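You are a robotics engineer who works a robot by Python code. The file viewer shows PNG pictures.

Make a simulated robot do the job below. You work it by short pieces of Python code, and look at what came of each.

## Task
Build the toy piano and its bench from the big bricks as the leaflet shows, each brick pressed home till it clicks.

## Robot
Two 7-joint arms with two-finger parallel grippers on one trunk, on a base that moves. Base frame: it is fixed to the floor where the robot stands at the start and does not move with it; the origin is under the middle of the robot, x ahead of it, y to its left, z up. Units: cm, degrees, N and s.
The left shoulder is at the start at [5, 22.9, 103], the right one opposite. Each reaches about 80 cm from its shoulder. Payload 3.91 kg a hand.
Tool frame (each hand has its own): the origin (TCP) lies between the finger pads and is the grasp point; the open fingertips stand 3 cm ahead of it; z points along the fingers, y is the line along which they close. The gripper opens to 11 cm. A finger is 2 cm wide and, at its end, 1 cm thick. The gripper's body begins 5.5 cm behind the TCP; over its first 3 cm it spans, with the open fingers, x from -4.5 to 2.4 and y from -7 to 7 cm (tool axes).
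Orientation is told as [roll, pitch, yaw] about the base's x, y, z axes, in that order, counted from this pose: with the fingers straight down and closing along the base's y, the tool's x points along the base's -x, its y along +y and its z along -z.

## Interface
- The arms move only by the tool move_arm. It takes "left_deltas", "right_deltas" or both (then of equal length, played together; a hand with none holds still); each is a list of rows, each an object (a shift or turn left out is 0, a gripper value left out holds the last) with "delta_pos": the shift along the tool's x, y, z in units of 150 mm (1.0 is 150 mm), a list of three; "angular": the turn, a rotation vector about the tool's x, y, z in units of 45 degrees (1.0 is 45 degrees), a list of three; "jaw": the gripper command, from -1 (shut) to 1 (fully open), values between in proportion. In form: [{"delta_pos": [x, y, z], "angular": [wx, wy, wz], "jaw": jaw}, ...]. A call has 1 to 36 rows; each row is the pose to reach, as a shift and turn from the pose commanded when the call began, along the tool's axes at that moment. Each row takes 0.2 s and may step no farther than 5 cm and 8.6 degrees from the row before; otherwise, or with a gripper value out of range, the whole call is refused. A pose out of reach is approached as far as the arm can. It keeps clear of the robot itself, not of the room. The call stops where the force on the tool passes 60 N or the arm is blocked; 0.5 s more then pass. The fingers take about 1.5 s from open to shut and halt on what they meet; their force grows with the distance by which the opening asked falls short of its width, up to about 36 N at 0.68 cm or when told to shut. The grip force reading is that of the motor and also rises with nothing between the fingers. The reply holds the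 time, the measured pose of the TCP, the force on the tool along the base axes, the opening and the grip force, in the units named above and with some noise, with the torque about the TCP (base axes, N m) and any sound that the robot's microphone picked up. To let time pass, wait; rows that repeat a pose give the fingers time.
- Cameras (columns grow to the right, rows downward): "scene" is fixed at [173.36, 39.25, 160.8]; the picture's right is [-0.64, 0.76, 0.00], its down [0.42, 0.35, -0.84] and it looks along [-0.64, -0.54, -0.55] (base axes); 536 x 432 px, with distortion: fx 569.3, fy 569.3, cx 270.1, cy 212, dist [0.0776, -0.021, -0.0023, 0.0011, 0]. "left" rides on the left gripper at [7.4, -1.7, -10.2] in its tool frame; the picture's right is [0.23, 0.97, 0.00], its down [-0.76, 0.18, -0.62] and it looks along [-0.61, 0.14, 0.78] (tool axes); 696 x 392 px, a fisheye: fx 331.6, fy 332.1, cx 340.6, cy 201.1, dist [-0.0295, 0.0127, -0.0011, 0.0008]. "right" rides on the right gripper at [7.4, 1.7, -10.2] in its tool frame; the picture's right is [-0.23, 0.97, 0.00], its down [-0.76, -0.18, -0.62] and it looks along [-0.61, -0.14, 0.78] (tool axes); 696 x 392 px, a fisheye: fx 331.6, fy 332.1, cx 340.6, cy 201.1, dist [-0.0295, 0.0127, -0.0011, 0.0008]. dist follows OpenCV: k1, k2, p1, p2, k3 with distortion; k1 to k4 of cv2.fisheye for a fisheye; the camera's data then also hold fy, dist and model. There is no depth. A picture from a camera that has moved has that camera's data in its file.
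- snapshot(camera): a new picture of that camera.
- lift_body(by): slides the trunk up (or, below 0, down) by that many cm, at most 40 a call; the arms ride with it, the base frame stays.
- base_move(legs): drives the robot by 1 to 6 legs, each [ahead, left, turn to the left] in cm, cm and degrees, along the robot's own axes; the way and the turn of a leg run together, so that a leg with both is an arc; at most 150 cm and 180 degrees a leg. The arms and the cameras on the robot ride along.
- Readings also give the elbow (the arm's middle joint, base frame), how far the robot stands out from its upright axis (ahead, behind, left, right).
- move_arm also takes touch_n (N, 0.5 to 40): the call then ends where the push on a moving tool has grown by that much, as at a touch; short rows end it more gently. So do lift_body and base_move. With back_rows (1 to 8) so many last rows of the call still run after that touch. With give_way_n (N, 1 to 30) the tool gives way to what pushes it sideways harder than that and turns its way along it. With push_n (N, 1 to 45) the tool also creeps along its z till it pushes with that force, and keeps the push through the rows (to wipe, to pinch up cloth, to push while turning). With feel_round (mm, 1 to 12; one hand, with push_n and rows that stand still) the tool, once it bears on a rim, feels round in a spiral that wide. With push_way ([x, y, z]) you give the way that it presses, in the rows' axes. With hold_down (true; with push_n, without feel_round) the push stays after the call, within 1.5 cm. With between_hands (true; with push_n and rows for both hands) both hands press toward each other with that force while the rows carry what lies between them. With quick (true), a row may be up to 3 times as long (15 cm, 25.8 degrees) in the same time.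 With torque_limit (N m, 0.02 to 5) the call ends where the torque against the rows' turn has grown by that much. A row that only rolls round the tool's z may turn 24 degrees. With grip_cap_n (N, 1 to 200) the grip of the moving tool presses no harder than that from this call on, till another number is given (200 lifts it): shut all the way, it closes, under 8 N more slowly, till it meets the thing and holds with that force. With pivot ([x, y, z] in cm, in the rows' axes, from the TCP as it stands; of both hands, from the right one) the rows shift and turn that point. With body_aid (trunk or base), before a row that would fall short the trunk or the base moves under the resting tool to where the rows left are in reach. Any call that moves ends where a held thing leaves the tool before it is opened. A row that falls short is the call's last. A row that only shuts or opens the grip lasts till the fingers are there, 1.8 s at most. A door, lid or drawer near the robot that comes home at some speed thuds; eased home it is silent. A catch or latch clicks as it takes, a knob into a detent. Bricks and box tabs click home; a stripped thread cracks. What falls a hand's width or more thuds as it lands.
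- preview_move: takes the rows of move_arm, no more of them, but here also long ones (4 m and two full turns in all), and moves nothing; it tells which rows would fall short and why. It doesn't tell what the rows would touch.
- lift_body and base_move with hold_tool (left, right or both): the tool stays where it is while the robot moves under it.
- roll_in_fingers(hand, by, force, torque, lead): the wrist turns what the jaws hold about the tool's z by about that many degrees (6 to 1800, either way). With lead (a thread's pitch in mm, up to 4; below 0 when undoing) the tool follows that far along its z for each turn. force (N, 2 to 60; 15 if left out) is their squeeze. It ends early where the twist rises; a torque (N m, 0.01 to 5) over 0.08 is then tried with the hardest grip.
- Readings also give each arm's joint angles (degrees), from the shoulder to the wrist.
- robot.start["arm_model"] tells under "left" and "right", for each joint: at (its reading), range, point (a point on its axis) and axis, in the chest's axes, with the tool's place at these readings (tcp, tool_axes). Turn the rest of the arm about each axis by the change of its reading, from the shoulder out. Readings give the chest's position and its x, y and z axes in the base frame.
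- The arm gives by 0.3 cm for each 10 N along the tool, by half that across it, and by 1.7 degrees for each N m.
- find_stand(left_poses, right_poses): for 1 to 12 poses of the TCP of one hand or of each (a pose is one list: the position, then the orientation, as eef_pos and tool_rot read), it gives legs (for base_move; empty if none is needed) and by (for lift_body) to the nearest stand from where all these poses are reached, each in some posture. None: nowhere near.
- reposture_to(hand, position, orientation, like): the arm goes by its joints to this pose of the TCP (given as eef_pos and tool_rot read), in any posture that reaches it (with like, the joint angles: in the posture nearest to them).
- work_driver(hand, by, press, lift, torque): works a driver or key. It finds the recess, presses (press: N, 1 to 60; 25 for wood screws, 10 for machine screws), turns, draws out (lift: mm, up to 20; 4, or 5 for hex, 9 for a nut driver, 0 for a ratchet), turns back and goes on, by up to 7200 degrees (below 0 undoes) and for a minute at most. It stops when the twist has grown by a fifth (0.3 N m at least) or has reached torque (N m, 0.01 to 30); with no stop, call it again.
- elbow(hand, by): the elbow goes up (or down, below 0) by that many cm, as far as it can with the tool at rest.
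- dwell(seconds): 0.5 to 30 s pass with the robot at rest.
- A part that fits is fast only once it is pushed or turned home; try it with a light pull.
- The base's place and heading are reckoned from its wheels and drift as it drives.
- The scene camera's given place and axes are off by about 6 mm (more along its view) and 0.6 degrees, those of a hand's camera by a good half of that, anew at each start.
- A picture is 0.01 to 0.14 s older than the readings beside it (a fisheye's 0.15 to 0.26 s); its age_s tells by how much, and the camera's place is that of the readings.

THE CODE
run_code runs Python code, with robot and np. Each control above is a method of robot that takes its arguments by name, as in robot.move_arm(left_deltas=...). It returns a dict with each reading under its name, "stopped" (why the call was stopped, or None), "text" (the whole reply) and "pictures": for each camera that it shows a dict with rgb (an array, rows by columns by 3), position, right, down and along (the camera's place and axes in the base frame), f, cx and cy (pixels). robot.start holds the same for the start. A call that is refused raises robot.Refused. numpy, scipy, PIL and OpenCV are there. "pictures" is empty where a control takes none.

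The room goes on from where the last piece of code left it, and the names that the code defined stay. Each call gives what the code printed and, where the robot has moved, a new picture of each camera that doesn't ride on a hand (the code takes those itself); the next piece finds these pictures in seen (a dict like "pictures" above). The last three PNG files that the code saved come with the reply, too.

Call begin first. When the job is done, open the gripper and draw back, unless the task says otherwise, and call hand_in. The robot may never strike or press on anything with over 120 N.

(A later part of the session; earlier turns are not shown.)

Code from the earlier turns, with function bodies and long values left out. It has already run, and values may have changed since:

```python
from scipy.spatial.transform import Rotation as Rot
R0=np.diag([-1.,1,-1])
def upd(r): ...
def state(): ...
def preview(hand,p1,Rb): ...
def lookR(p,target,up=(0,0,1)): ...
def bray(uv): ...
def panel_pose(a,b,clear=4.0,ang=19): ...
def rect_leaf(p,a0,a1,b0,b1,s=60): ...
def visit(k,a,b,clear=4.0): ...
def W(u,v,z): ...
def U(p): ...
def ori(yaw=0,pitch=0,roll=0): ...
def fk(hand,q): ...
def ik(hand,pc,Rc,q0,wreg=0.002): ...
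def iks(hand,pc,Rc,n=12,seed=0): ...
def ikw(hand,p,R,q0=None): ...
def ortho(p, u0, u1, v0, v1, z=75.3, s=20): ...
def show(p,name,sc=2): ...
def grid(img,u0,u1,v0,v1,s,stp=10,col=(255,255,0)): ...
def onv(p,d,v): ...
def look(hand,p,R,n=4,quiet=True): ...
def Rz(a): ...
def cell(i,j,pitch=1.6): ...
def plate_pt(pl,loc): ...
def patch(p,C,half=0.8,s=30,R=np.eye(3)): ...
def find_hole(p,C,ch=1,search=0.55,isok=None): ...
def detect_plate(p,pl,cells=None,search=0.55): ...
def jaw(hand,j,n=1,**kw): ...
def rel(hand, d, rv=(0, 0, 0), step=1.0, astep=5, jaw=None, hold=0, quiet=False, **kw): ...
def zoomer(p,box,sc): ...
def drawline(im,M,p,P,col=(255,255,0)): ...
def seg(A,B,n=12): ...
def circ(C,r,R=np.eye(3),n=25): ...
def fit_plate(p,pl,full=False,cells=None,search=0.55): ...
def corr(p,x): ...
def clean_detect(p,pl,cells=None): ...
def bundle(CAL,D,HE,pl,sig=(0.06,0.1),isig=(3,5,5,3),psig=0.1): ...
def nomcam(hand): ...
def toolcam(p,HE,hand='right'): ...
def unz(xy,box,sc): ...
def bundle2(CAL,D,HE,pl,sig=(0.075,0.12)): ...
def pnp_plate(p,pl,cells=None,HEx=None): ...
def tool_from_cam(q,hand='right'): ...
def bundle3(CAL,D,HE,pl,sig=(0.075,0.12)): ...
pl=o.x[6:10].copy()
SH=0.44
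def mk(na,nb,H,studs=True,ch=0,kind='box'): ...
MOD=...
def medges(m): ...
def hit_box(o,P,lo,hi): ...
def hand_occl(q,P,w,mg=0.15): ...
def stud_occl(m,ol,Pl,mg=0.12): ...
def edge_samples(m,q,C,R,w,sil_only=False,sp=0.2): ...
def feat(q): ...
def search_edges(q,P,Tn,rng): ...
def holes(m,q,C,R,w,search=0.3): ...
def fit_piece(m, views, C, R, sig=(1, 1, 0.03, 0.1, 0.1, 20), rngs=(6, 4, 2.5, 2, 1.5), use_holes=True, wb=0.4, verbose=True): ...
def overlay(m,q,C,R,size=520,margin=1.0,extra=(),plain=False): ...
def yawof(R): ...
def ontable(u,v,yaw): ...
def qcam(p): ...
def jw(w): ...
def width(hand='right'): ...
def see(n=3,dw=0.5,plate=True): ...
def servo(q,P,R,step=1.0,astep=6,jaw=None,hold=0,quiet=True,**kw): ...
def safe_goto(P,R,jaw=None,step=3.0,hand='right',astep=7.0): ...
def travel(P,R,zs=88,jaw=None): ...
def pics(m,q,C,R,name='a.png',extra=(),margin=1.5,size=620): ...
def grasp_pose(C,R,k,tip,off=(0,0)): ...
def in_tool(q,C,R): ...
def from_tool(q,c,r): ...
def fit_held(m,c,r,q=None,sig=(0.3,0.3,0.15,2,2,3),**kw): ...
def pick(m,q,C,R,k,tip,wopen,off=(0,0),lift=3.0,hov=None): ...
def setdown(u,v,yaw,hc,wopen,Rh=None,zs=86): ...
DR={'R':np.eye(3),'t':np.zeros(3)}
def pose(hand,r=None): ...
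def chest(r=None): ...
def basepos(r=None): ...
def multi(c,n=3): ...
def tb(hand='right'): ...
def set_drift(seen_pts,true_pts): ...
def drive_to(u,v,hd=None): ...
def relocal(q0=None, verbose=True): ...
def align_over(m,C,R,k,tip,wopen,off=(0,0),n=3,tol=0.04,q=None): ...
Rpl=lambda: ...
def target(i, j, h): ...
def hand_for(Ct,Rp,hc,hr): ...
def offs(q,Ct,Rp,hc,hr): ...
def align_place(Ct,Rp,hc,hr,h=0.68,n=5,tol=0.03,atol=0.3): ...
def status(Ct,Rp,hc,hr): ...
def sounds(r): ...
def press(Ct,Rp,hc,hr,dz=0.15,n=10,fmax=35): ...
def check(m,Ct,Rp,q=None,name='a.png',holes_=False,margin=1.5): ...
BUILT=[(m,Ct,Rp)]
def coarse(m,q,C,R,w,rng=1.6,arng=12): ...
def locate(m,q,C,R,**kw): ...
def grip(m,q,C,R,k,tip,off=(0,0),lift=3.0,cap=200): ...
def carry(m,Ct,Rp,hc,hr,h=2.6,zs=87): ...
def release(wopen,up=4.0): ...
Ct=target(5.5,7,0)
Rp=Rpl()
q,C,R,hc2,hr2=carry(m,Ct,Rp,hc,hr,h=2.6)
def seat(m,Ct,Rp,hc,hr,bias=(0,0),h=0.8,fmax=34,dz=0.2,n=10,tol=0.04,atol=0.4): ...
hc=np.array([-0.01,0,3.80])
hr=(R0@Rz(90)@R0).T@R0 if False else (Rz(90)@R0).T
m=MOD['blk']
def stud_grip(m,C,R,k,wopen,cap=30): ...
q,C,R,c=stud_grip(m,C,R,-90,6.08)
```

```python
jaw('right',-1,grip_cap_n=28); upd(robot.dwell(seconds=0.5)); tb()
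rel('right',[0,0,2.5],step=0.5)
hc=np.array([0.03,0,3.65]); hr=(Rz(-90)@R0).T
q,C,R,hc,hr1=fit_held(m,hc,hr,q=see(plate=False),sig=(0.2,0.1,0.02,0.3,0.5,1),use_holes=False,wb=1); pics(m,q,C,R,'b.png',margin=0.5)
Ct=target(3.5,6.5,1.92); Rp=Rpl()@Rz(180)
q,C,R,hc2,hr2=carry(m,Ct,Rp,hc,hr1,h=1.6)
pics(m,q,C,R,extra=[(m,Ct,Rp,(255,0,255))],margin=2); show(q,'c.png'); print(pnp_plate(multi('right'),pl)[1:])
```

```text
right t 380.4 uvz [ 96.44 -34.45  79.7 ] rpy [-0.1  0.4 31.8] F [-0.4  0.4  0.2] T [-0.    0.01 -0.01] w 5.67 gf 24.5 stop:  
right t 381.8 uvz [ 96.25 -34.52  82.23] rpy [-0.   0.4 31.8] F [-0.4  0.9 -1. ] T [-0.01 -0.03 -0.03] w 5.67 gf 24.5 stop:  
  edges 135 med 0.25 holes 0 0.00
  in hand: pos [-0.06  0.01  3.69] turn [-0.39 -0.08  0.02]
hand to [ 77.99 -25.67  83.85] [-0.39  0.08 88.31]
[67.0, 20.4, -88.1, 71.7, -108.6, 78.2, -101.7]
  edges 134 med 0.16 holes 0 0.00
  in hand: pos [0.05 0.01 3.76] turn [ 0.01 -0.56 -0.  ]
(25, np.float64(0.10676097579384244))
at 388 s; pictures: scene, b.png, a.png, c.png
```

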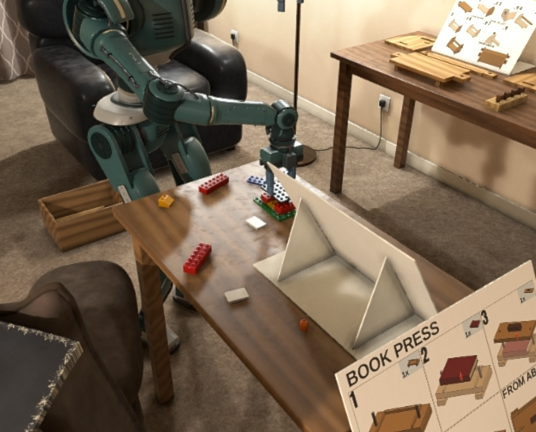

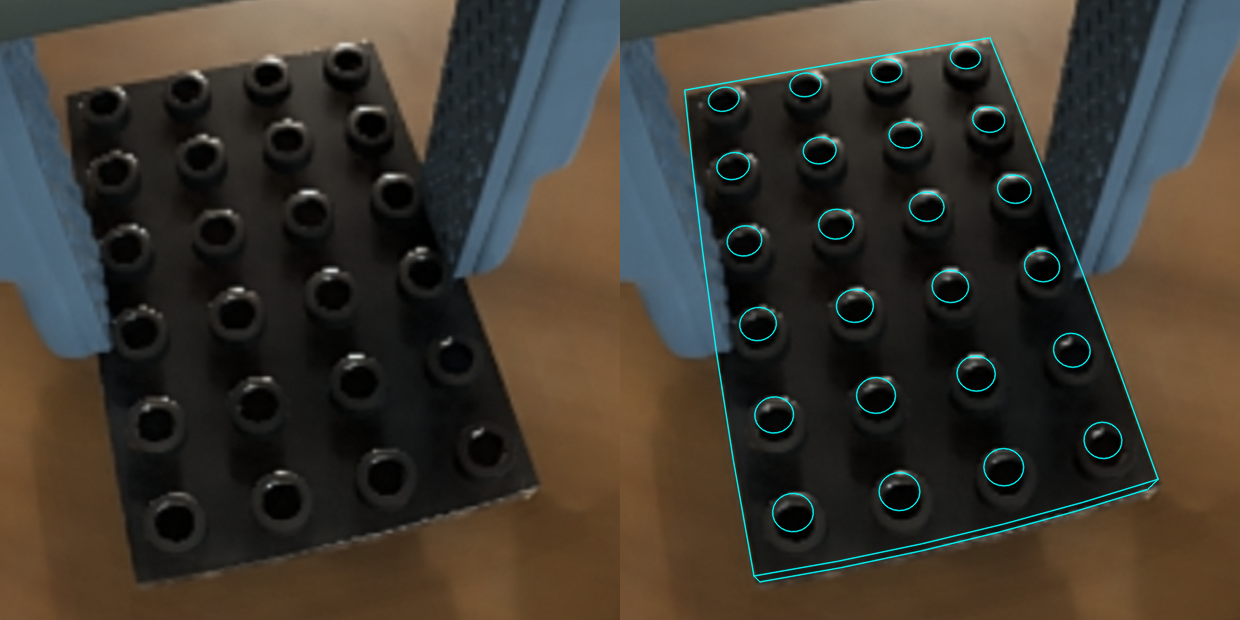

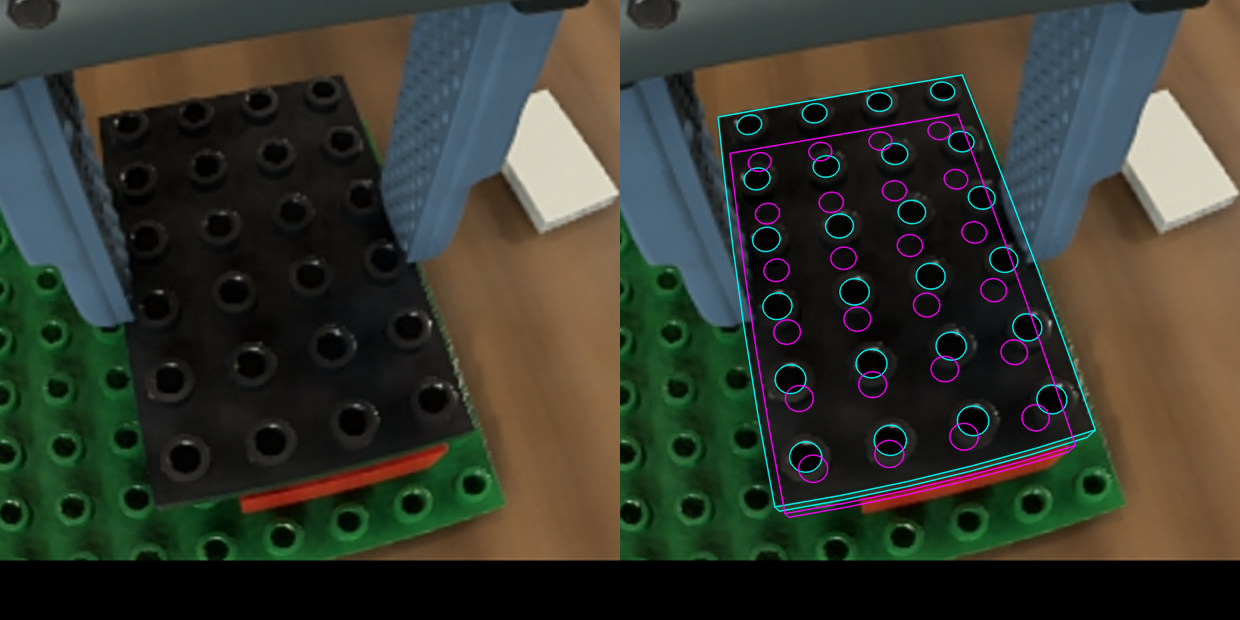

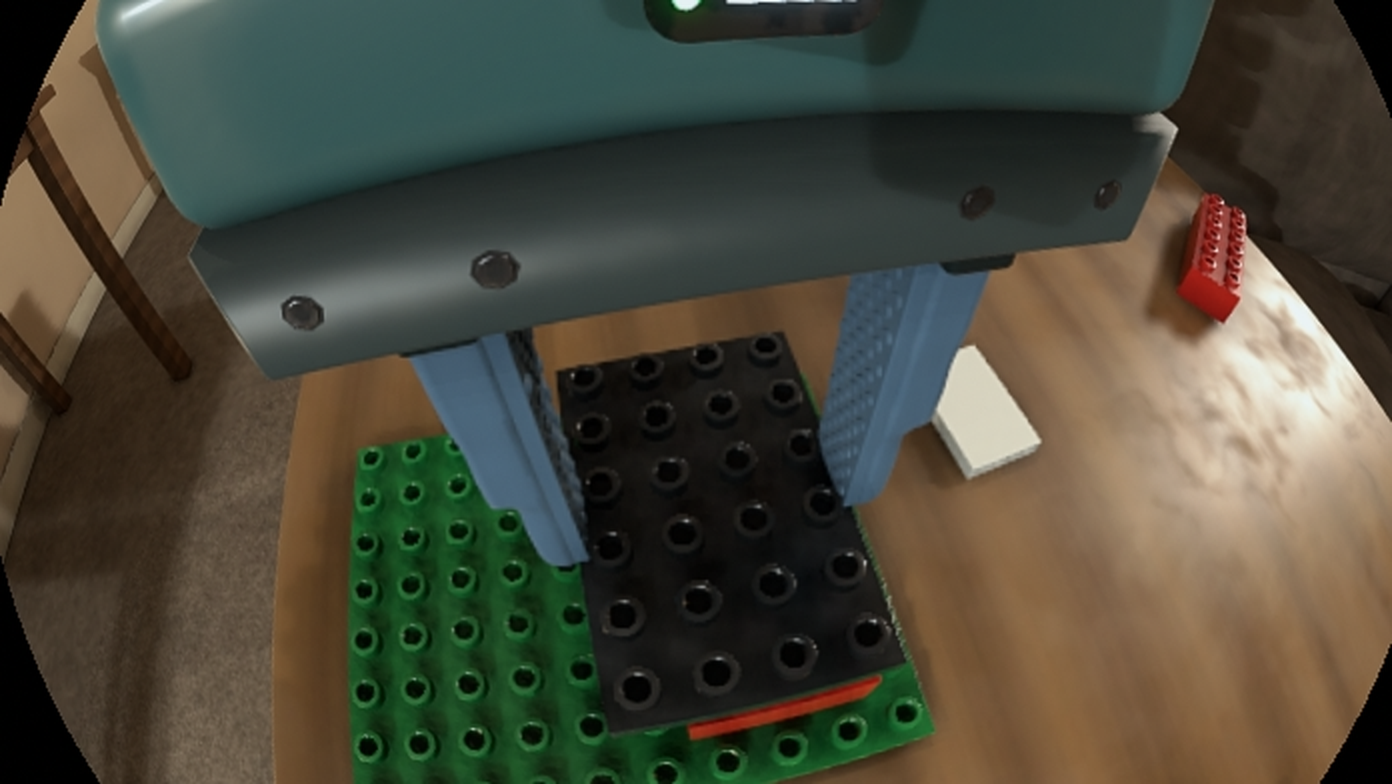

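```python
MOD['blk']['ch']=0
q,C,R,hc3,hr3=fit_held(m,np.array([0.1,0,3.66]),hr,q=q,sig=(0.2,0.1,0.1,0.5,1,1),use_holes=True,wb=0.3); pics(m,q,C,R,'b.png',margin=0.3)
```

```text
edges 134 med 0.39 holes 24 0.22
  in hand: pos [0.09 0.01 3.71] turn [-0.12 -0.68  0.05]
at 388 s; pictures: b.png
```

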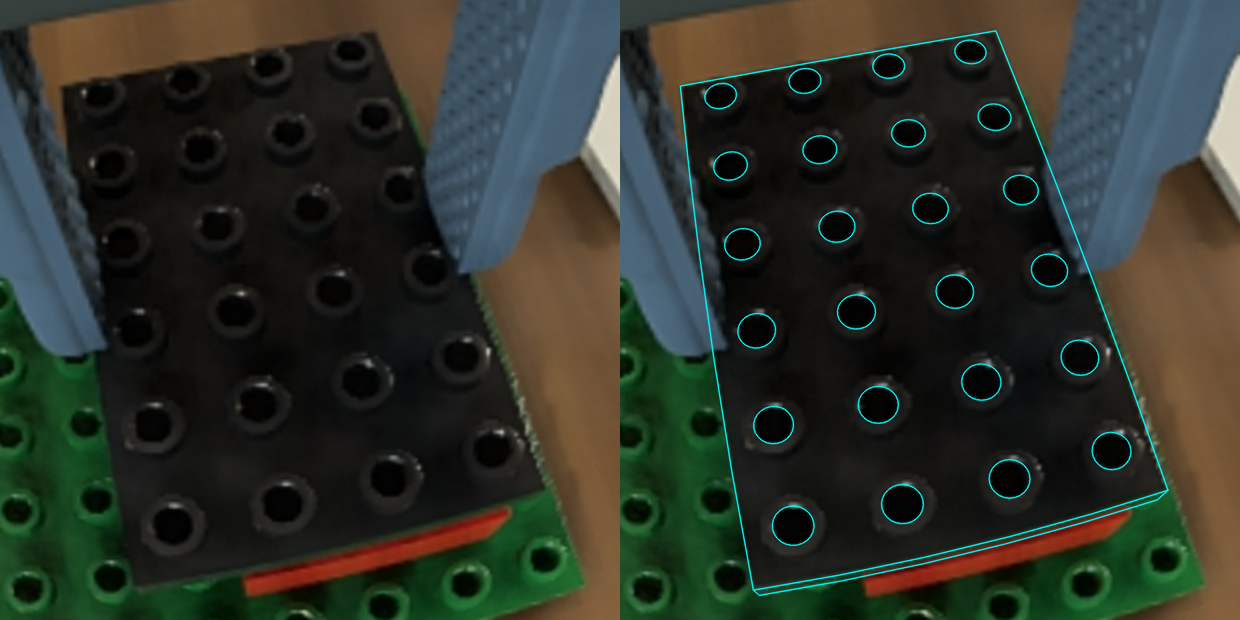

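```python
hc=np.array([0.1,0.01,3.69]); hr=Rot.from_rotvec([-0.1,-0.45,0.05],degrees=True).as_matrix()@hr
q=seat(m,Ct,Rp,hc,hr,h=0.8,fmax=40,dz=0.25,n=11,tol=0.06)
```

```text
piece vs seat [-0.02 -0.1   1.69] [ 0.35 -0.59  0.12]
  piece vs seat [0.07 0.08 0.66] [0.18 0.17 0.08]
  piece vs seat [ 0.   -0.    0.88] [-0.12 -0.27  0.09]
right t 394.5 uvz [ 78.06 -25.38  82.59] rpy [-0.4  0.5 88.1] F [-0.2  0.1  0.5] T [ 0.08 -0.03  0.03] w 5.67 gf 24.8 stop: stopped in row 16 (right hand): the force on the tool changed by as much as was asked; the commanded pose now  
  piece vs seat [0.02 0.04 0.35] [-0.12 -0.35 -0.1 ] F [ 0.6  0.7 -0.2] T [ 0.03 -0.04  0.  ]
  piece vs seat [0.01 0.04 0.33] [-0.06 -0.34 -0.1 ] F [ 0.7 -0.8  4.2] T [ 0.03 -0.05  0.01] w 5.67
  piece vs seat [0.01 0.04 0.33] [-0.06 -0.4  -0.11] F [ 1.6 -1.8  7.6] T [ 0.01 -0.07 -0.01] w 5.67
  piece vs seat [0.02 0.04 0.29] [-0.17 -0.34 -0.12] F [ 2.3 -4.  14.3] T [-0.05 -0.15 -0.04] w 5.67
  piece vs seat [0.02 0.03 0.27] [-0.1  -0.33 -0.12] F [ 1.3 -3.  17.5] T [-0.07 -0.18 -0.01] w 5.67
  piece vs seat [0.01 0.04 0.26] [ 0.05 -0.45 -0.09] F [ 3.6 -1.3 21.4] T [-0.08 -0.25  0.05] w 5.67
  piece vs seat [0.01 0.04 0.22] [ 0.09 -0.54 -0.08] F [ 3.9 -3.3 25.3] T [-0.12 -0.36  0.03] w 5.67
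  piece vs seat [ 0.01  0.04 -0.02] [-0.   -0.56 -0.08] F [ 3.8 -2.4 24.6] T [-0.1  -0.32  0.03] w 5.67
  piece vs seat [ 0.01  0.04 -0.04] [ 0.11 -0.46 -0.09] F [ 5.4 -3.3 30.1] T [-0.07 -0.36  0.02] w 5.67
['heard: click'] None
  piece vs seat [ 0.01  0.04 -0.06] [ 0.19 -0.17 -0.08] F [ 6.  -2.4 34.4] T [-0.13 -0.21  0.  ] w 5.67
at 413 s; pictures: scene, a.png
```

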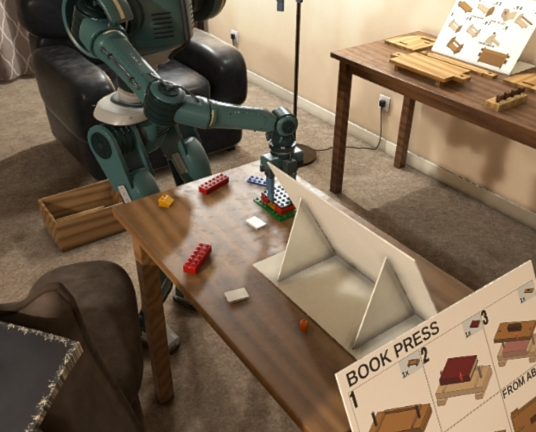

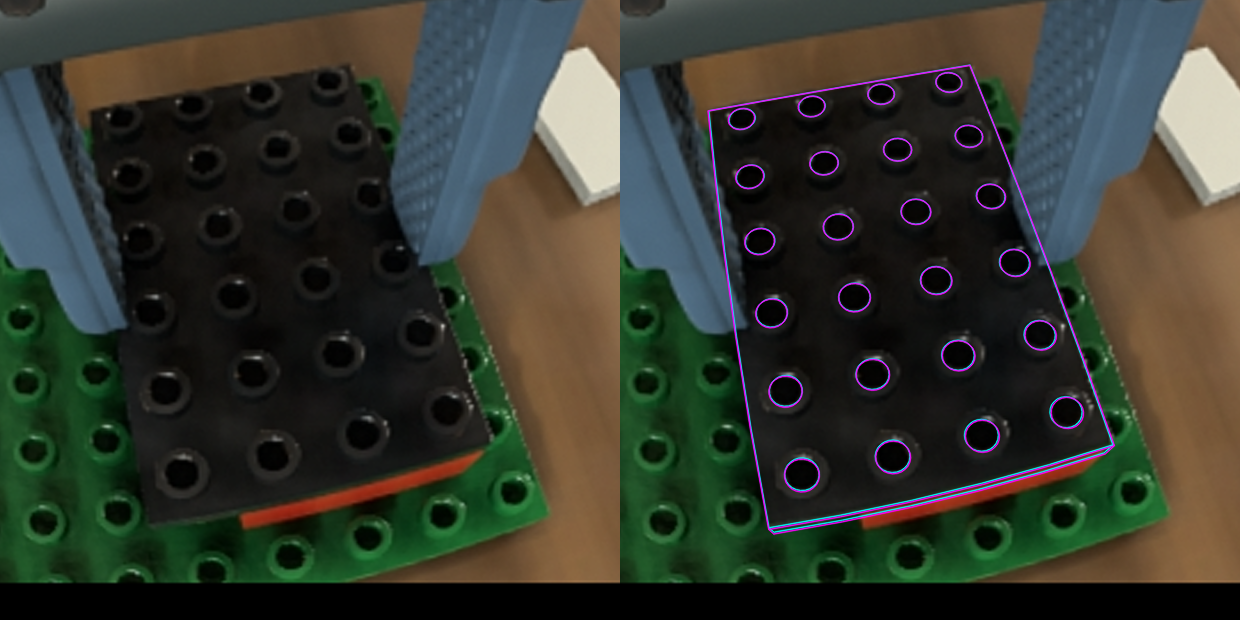

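```python
release(6.9,4.0); q=check(m,Ct,Rp,holes_=True); BUILT.append((m,Ct,Rp)); relocal()
def finger_press(i,j,htop,yaw=90,f=30,hov=1.2,up=2.0,dz=0.3):
    X=target(i,j,htop); Rh=Rpl()@Rz(yaw)@R0; P=X+[0,0,3+hov]
    safe_goto(P,Rh,step=1.5); q=see(); servo(q,P-[0,0,hov-0.5],Rh,step=0.4,hold=1)
    r=rel('right',[0,0,-1.0],step=0.06,touch_n=3,quiet=True); assert r['stopped']
    out=[]
    for k in range(12):
        q=see(n=2); T,R_=tool_from_cam(q); F=U(DR['R']@state()['right_contact_force']); s=sounds(state())
        print('  tip vs top',Rpl().T@(T+3*R_[:,2]-X),'F',F.round(1),s or '')
        if F[2]>f-2: break
        r=rel('right',[0,0,-min(dz,max(0.1,(f-F[2])*0.05))],step=0.05,hold=2,quiet=True); s=sounds(r)
        if s: print(s); out+=s
    rel('right',[0,0,up+f*0.045],step=0.3,quiet=True); return out
jaw('right',-1)
finger_press(1.5,7,1.92+0.64+SH,f=28,dz=0.5); finger_press(5.5,7,1.92+0.64+SH,f=28,dz=0.5)
```

```text
right t 423.1 uvz [ 78.05 -25.67  82.2 ] rpy [-0.2  0.6 88.3] F [ 0.6  0.9 -0.3] T [0.09 0.08 0.  ] w 5.67 gf 24.4 stop:  
right t 426.0 uvz [ 78.05 -25.59  86.28] rpy [-0.2  0.6 88.3] F [-0.9  0.5 -1.4] T [-0.01  0.02  0.02] w 6.89 gf 0.0 stop:  
  edges 171 med 0.45 holes 24 0.18
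  placed vs seat [ 0.01  0.05 -0.03] [ 0.42 -0.43 -0.03]
plate seen at [ 74.98 -25.48  77.05  -1.7 ] 25
drift turn -0.008762857439964702 shift [-0.17 -0.04  0.  ]
  tip vs top [-0.01 -0.08  0.02] F [-0.7  0.5 -0.1] 
  tip vs top [-0.01 -0.07  0.01] F [0.7 0.  9.9] 
  tip vs top [-0.   -0.08  0.  ] F [ 2.7 -3.1 21.5] 
  tip vs top [-0.01 -0.07 -0.  ] F [ 4.6 -2.5 27. ] 
  tip vs top [-0.13  0.11  0.01] F [ 0.3 -0.5 -0.3] 
  tip vs top [-0.13  0.11  0.01] F [ 2.2 -0.4 10.2] 
  tip vs top [-0.13  0.11 -0.  ] F [ 3.5 -1.7 19.9] 
  tip vs top [-0.13  0.11 -0.01] F [ 5.1 -1.8 28. ]
at 462 s; pictures: scene, a.png
```

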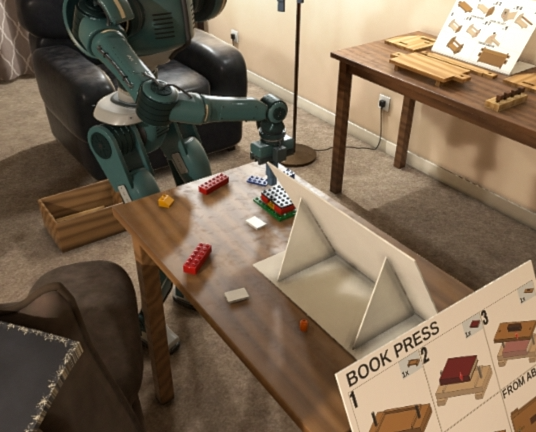

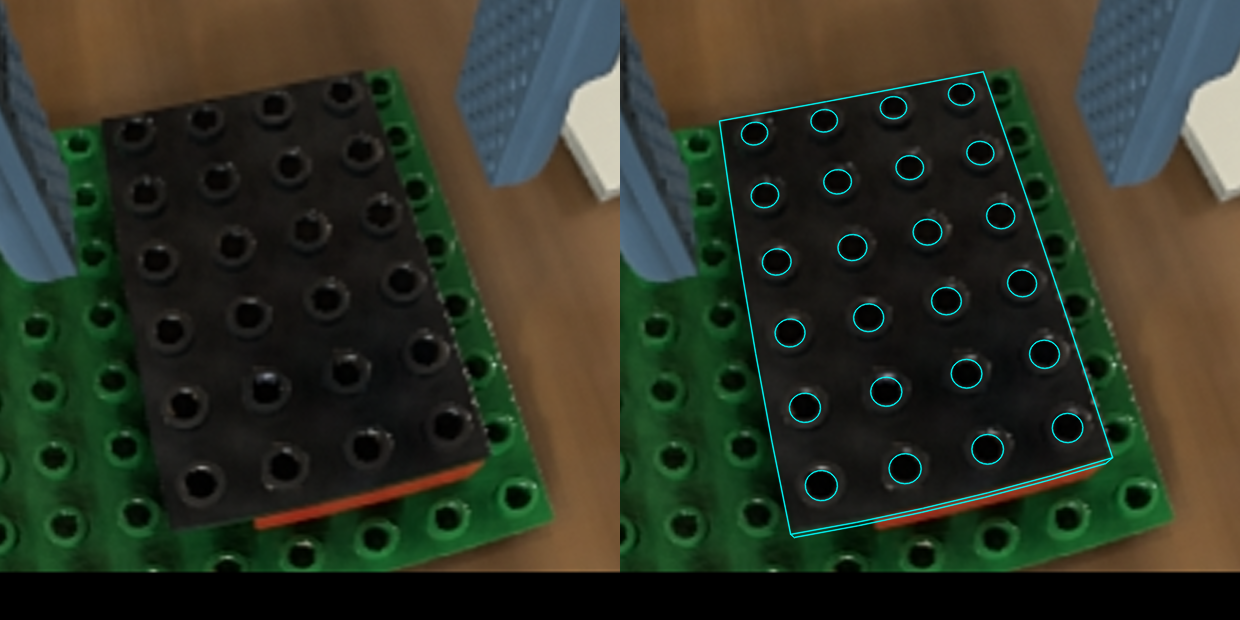

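```python
m=MOD['r26']
travel(W(85,-45.5,86),ori(13),zs=88,jaw=1); print(state()['right_joint angles']); q=see(plate=False)
C,R=locate(m,q,*ontable(87.3,-45,103)); pics(m,q,C,R,'b.png')
q,C,R=align_over(m,C,R,-90,2.9,5.0,tol=0.1)
q,C,R,hc,hr1=grip(m,q,C,R,-90,0.9); pics(m,q,C,R,margin=0.5)
hr=(Rz(-90)@R0).T
q,C,R,hc3,hr3=fit_held(m,hc,hr,q=q,sig=(0.2,0.1,0.1,0.5,1,1),use_holes=True,wb=0.5); pics(m,q,C,R,'c.png',margin=0.5)
```

```text
[53.4, 33.5, -86.4, 121.0, -124.8, 91.0, 6.8]
  edges 195 med 0.25 holes 12 0.13
located [ 87.39 -45.06  76.  ] 104.9
  edges 195 med 0.22 holes 12 0.10
  off by [ 2.27  0.35 -4.08] [-0.11 -0.1   1.79]
  edges 195 med 0.11 holes 12 0.11
  off by [ 0.   -0.14 -0.15] [-0.09 -0.2  -0.38]
  edges 141 med 0.14 holes 12 0.10
  off by [-0.04  0.04  0.01] [-0.01 -0.25  0.12]
  edges 130 med 0.14 holes 10 0.14
  at grip, off by [ 0.06  0.08 -0.  ] [0.03 0.52 0.16]
  edges 130 med 0.13 holes 10 0.12
  at grip, off by [ 0.    0.01 -0.02] [-0.03 -0.32  0.1 ]
right t 475.7 uvz [ 87.22 -45.06  79.93] rpy [ 0.1  0.  14.8] F [-0.1 -0.6  0.2] T [0.01 0.03 0.02] w 3.05 gf 36.3 stop:  
  edges 131 med 0.23 holes 0 0.00
  in hand: pos [-0.   -0.03  4.04] turn [-0.1   0.9   0.25]
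  edges 181 med 0.15 holes 10 0.17
  in hand: pos [-0.    0.01  3.93] turn [-0.33 -0.22 -0.17]
at 477 s; pictures: scene, b.png, a.png, c.png
```

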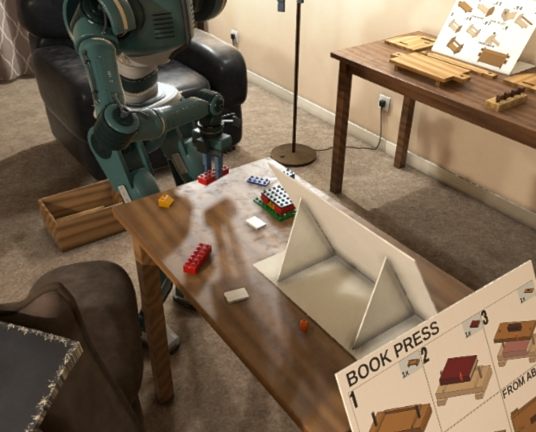

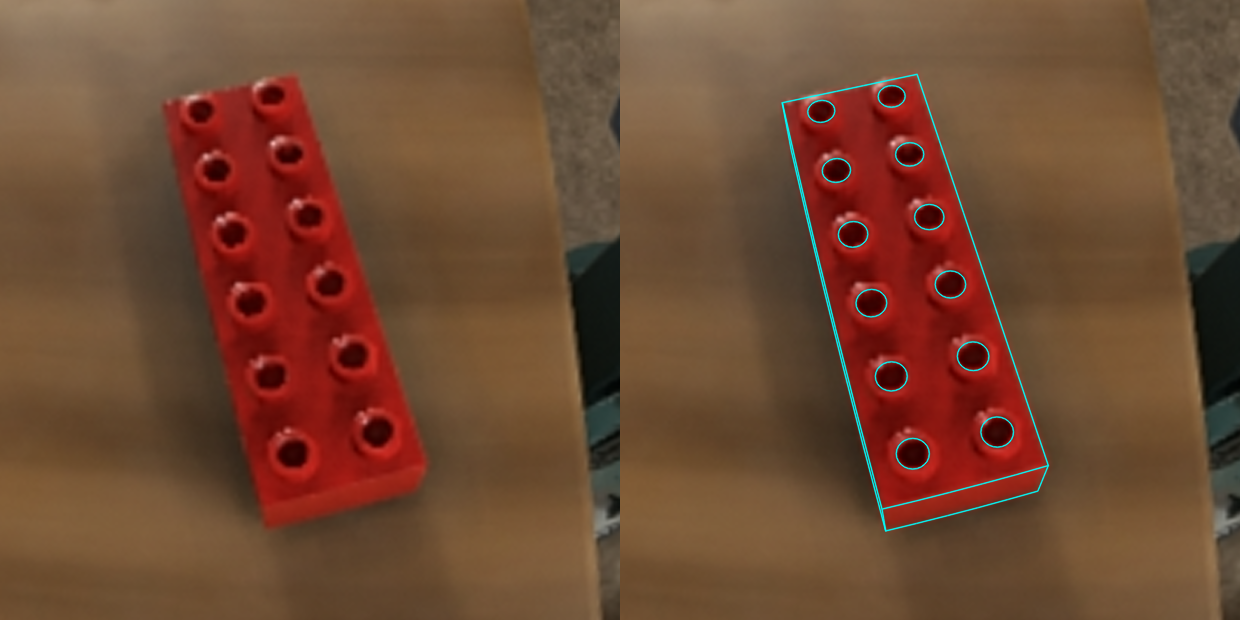

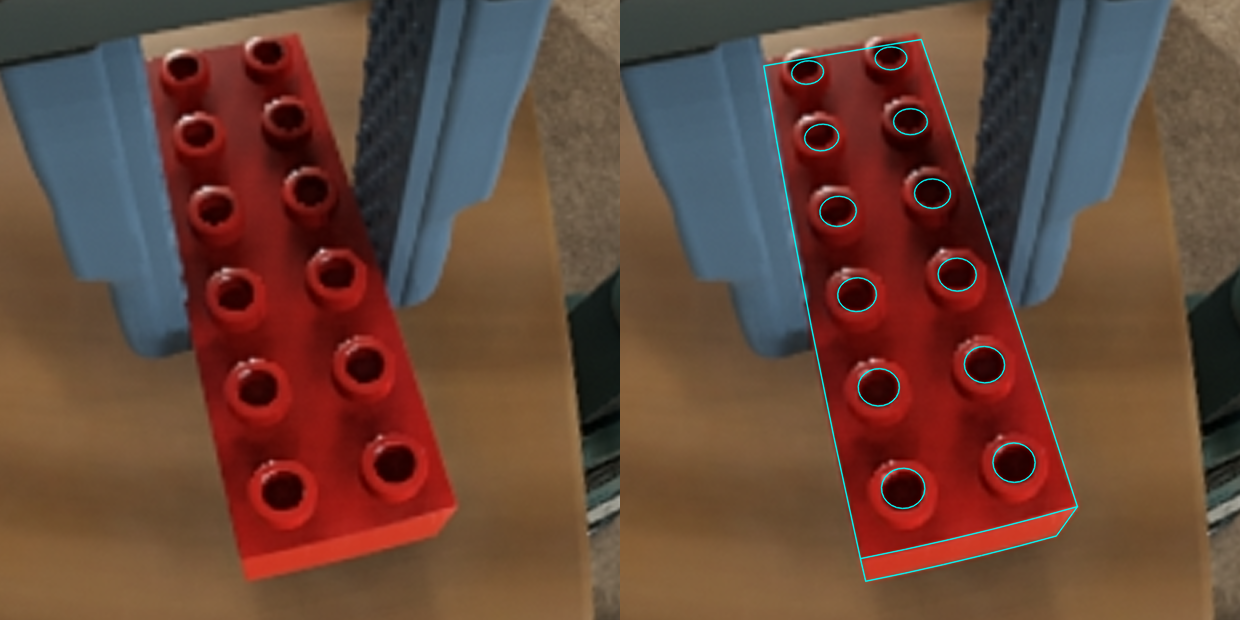

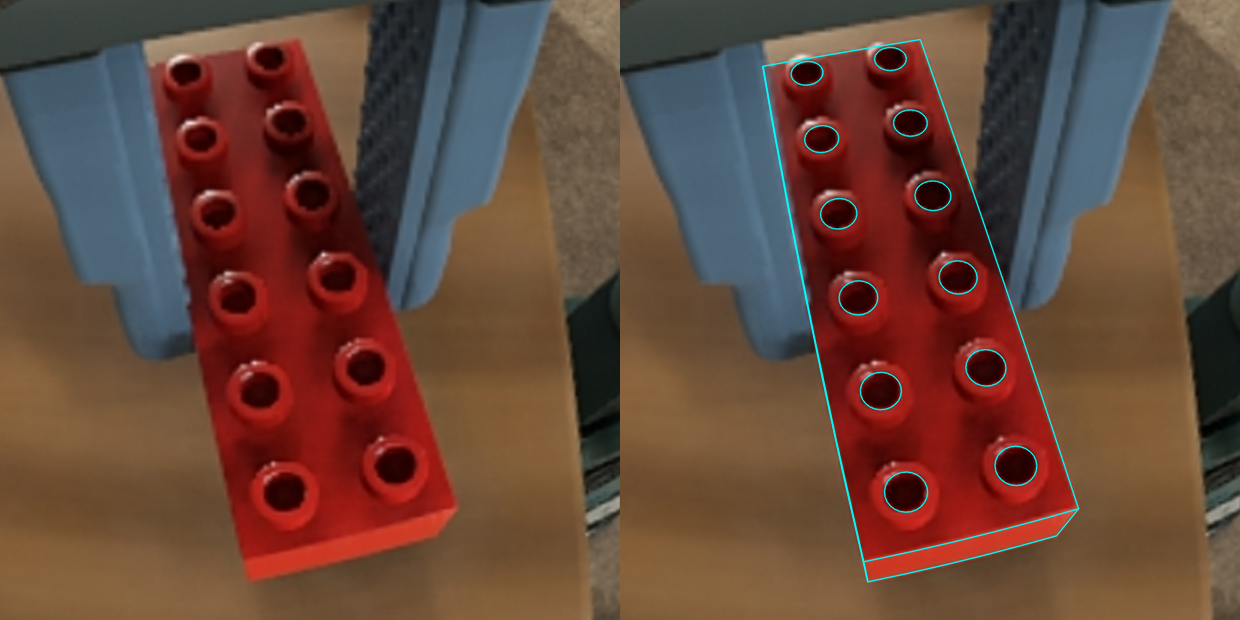

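```python
hc=np.array([0.01,0,3.92]); hr=Rot.from_rotvec([0,-0.15,-0.1],degrees=True).as_matrix()@hr
Ct=target(3.5,7.5,2.56); Rp=Rpl()@Rz(180)
q,C,R,hc2,hr2=carry(m,Ct,Rp,hc,hr,h=1.6,zs=88); print(pnp_plate(multi('right'),pl)[1:]); show(q,'c.png')
q=seat(m,Ct,Rp,hc,hr,h=0.8,fmax=42,dz=0.3,n=10,tol=0.06)
```

```text
hand to [ 79.61 -25.65  84.72] [-0.    0.15 88.19]
[67.7, 24.7, -88.4, 76.5, -107.7, 78.0, -101.5]
  edges 130 med 0.20 holes 0 0.00
  in hand: pos [ 0.01 -0.    3.96] turn [0.19 0.46 0.28]
(26, np.float64(0.13039163995270456))
  piece vs seat [0.25 0.23 1.67] [-0.1  -0.18  0.41]
  piece vs seat [-0.03  0.1   0.73] [-0.   -0.05 -0.12]
  piece vs seat [ 0.01 -0.04  0.73] [-0.07 -0.07 -0.13]
right t 488.5 uvz [ 79.37 -25.95  83.56] rpy [ 0.   0.  88.1] F [-0.2  0.7  0.3] T [ 0.01 -0.03 -0.01] w 3.05 gf 36.7 stop: stopped in row 12 (right hand): the force on the tool changed by as much as was asked; the commanded pose now  
  piece vs seat [ 0.08 -0.08  0.4 ] [ 0.27 -0.1  -0.25] F [ 0.2 -0.9  0.9] T [0.01 0.01 0.02]
NOT ENTERED
at 489 s; pictures: scene, c.png, a.png
```

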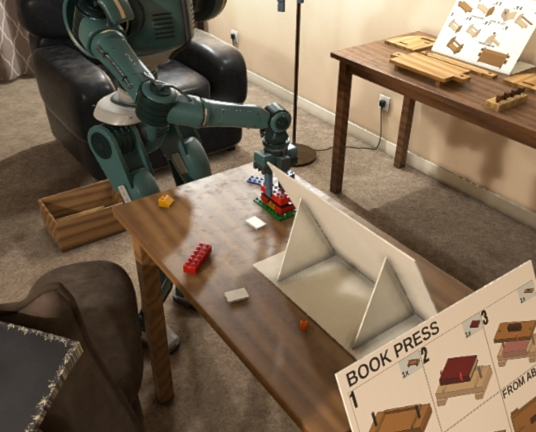

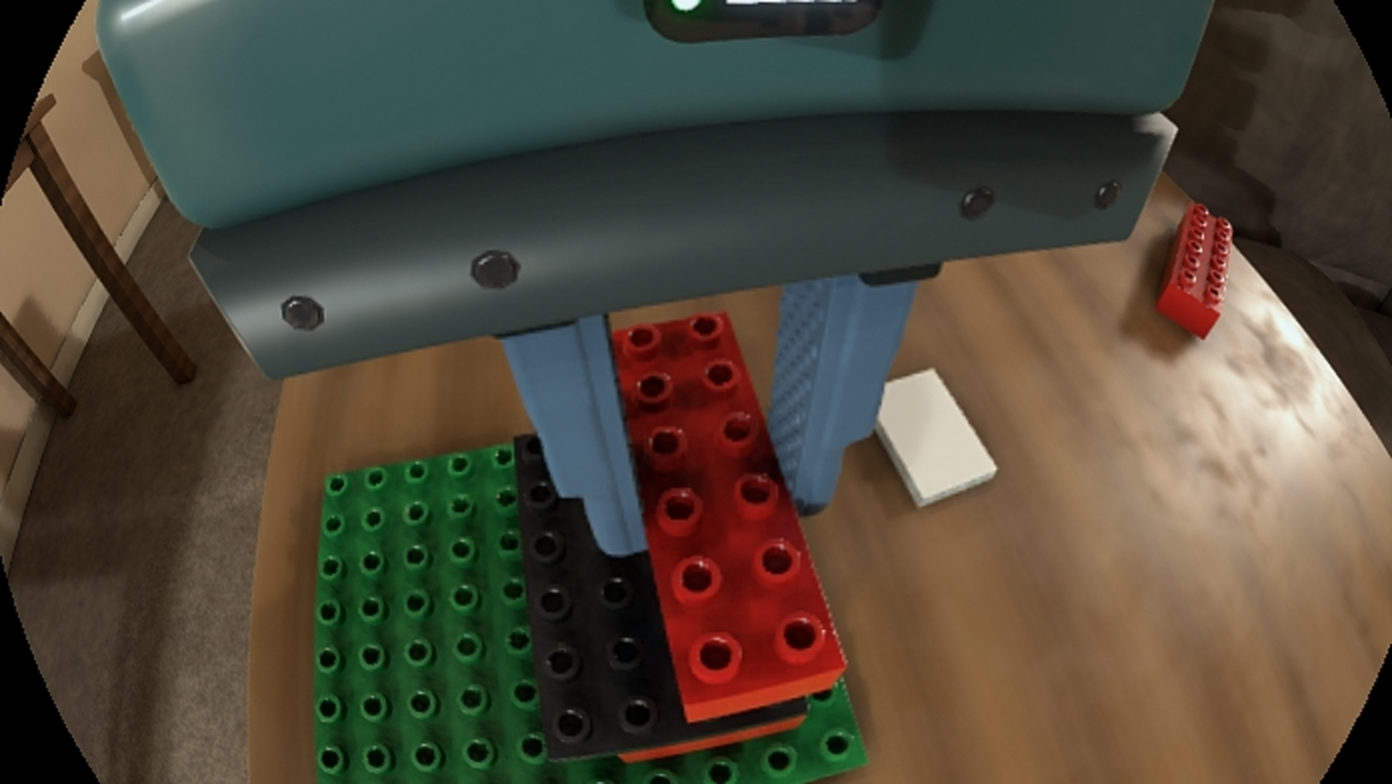

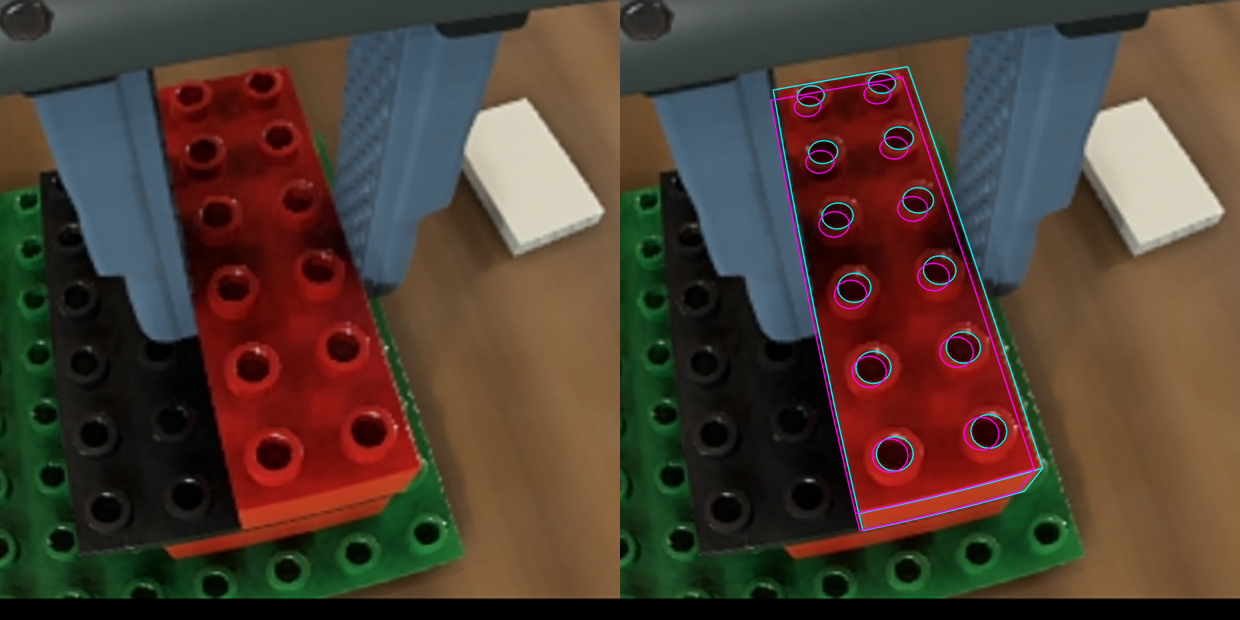

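```python
def nudge_in(m,Ct,Rp,hc,hr,goal=(0,0),tries=4,zin=0.375):
    for k in range(tries):
        q=see(); e,er=offs(q,Ct,Rp,hc,hr)
        d=Rz(pl[3])@np.array([goal[0]-e[0],goal[1]-e[1],0.03])
        rel('right',d,(0,0,-er[2]*0.7),hold=1,quiet=True); status(Ct,Rp,hc,hr)
        r=rel('right',[0,0,-0.4],step=0.04,touch_n=3.5,quiet=True); q=status(Ct,Rp,hc,hr); e,er=offs(q,Ct,Rp,hc,hr)
        if e[2]<zin: return True
    return False
if nudge_in(m,Ct,Rp,hc,hr,goal=(0.01,0.03)):
    q=press(Ct,Rp,hc,hr,dz=0.3,n=10,fmax=42)
C,R=from_tool(q,hc,hr); pics(m,q,C,R,extra=[(m,Ct,Rp,(255,0,255))],margin=1.5)
```

```text
piece vs seat [-0.04  0.    0.49] [ 0.24 -0.01  0.28] F [-0.3 -0.2  0.7] T [-0.02 -0.01  0.  ]
  piece vs seat [0.02 0.07 0.31] [ 0.24 -0.01  0.06] F [ 0.3 -0.3 -0.5] T [ 0.03  0.01 -0.03]
  piece vs seat [0.02 0.07 0.3 ] [ 0.27 -0.01  0.05] F [ 1.1 -0.8  6.7] T [-0.03 -0.04 -0.01] w 3.05
  piece vs seat [0.02 0.07 0.28] [ 0.27 -0.    0.06] F [ 3.  -0.7 10.8] T [-0.11 -0.09  0.  ] w 3.05
  piece vs seat [0.03 0.07 0.28] [ 0.26 -0.02  0.08] F [ 2.9 -1.7 16.5] T [-0.1  -0.14  0.07] w 3.05
  piece vs seat [0.03 0.07 0.27] [0.18 0.02 0.09] F [ 3.7 -1.7 21.1] T [-0.14 -0.17  0.1 ] w 3.05
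  piece vs seat [0.02 0.07 0.25] [0.25 0.02 0.07] F [ 3.8 -2.4 27.2] T [-0.16 -0.18  0.05] w 3.05
['heard: click'] None
  piece vs seat [ 0.01  0.06 -0.03] [ 0.37 -0.03 -0.02] F [ 6.3 -5.3 28.2] T [-0.16 -0.15  0.04] w 3.05
at 507 s; pictures: scene, a.png
```

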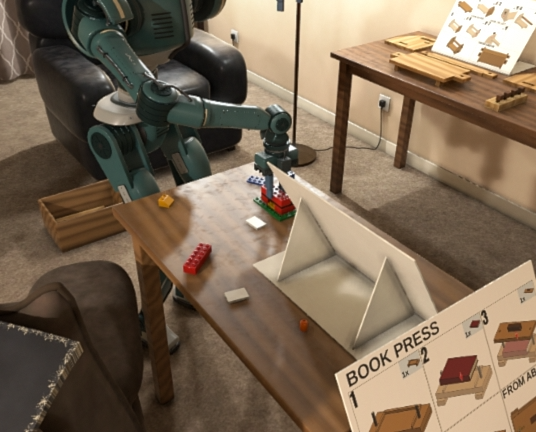

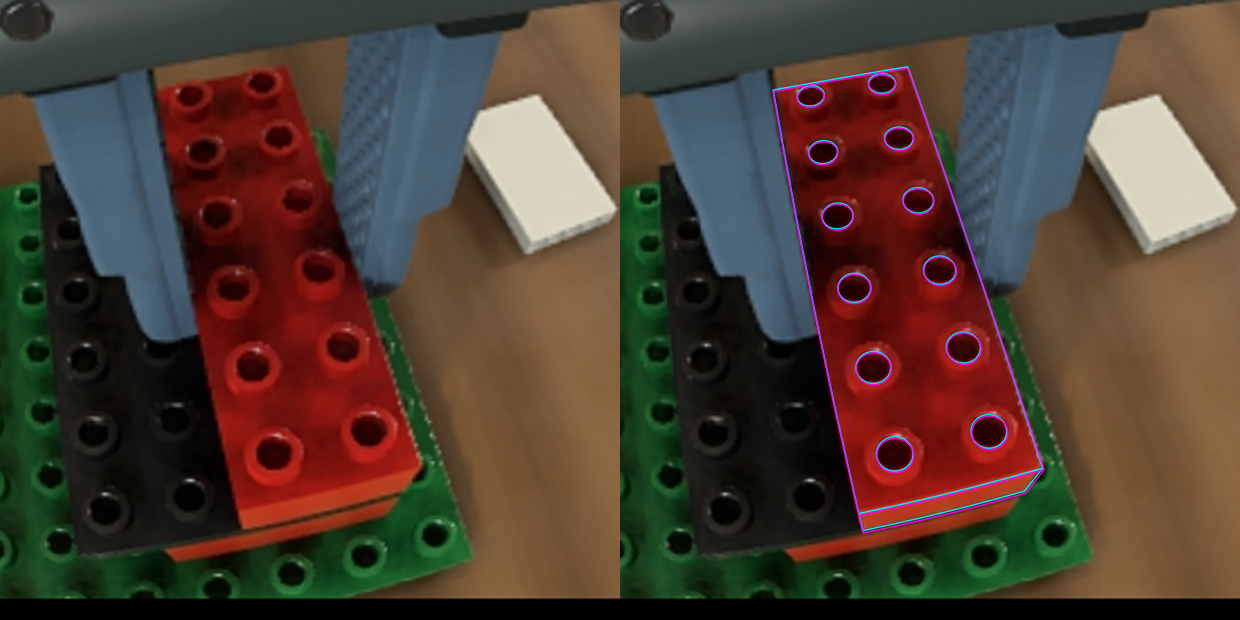

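```python
release(4.2,4.5); q=check(m,Ct,Rp,holes_=True); BUILT.append((m,Ct,Rp)); relocal()
m=MOD['tile']
travel(W(87.5,-22.5,86),ori(4),zs=89,jaw=jw(7)); print(state()['right_joint angles']); q=see(plate=False)
C,R=locate(m,q,*ontable(88.6,-22.3,4.3)); pics(m,q,C,R,'b.png'); show(q,'c.png')
```

```text
right t 514.5 uvz [ 79.44 -25.74  83.12] rpy [ 0.1 -0.  88.6] F [-0.5 -0.  -0.1] T [0.08 0.03 0.03] w 3.05 gf 35.5 stop:  
right t 517.6 uvz [ 79.45 -25.8   87.53] rpy [ 0.1 -0.1 88.6] F [-0.4 -0.1 -0.8] T [-0.01 -0.    0.  ] w 4.26 gf 0.1 stop:  
  edges 142 med 0.30 holes 12 0.10
  placed vs seat [0.02 0.03 0.05] [-0.03  0.02  0.01]
plate seen at [ 74.56 -25.63  77.07  -1.27] 29
drift turn -0.4389491126689533 shift [0.25 0.1  0.  ]
[63.9, 36.2, -80.7, 82.1, -109.9, 81.2, -24.6]
  edges 98 med 0.09 holes 0 0.00
located [ 88.81 -22.31  76.05] 4.0
at 523 s; pictures: scene, a.png, b.png, c.png
```

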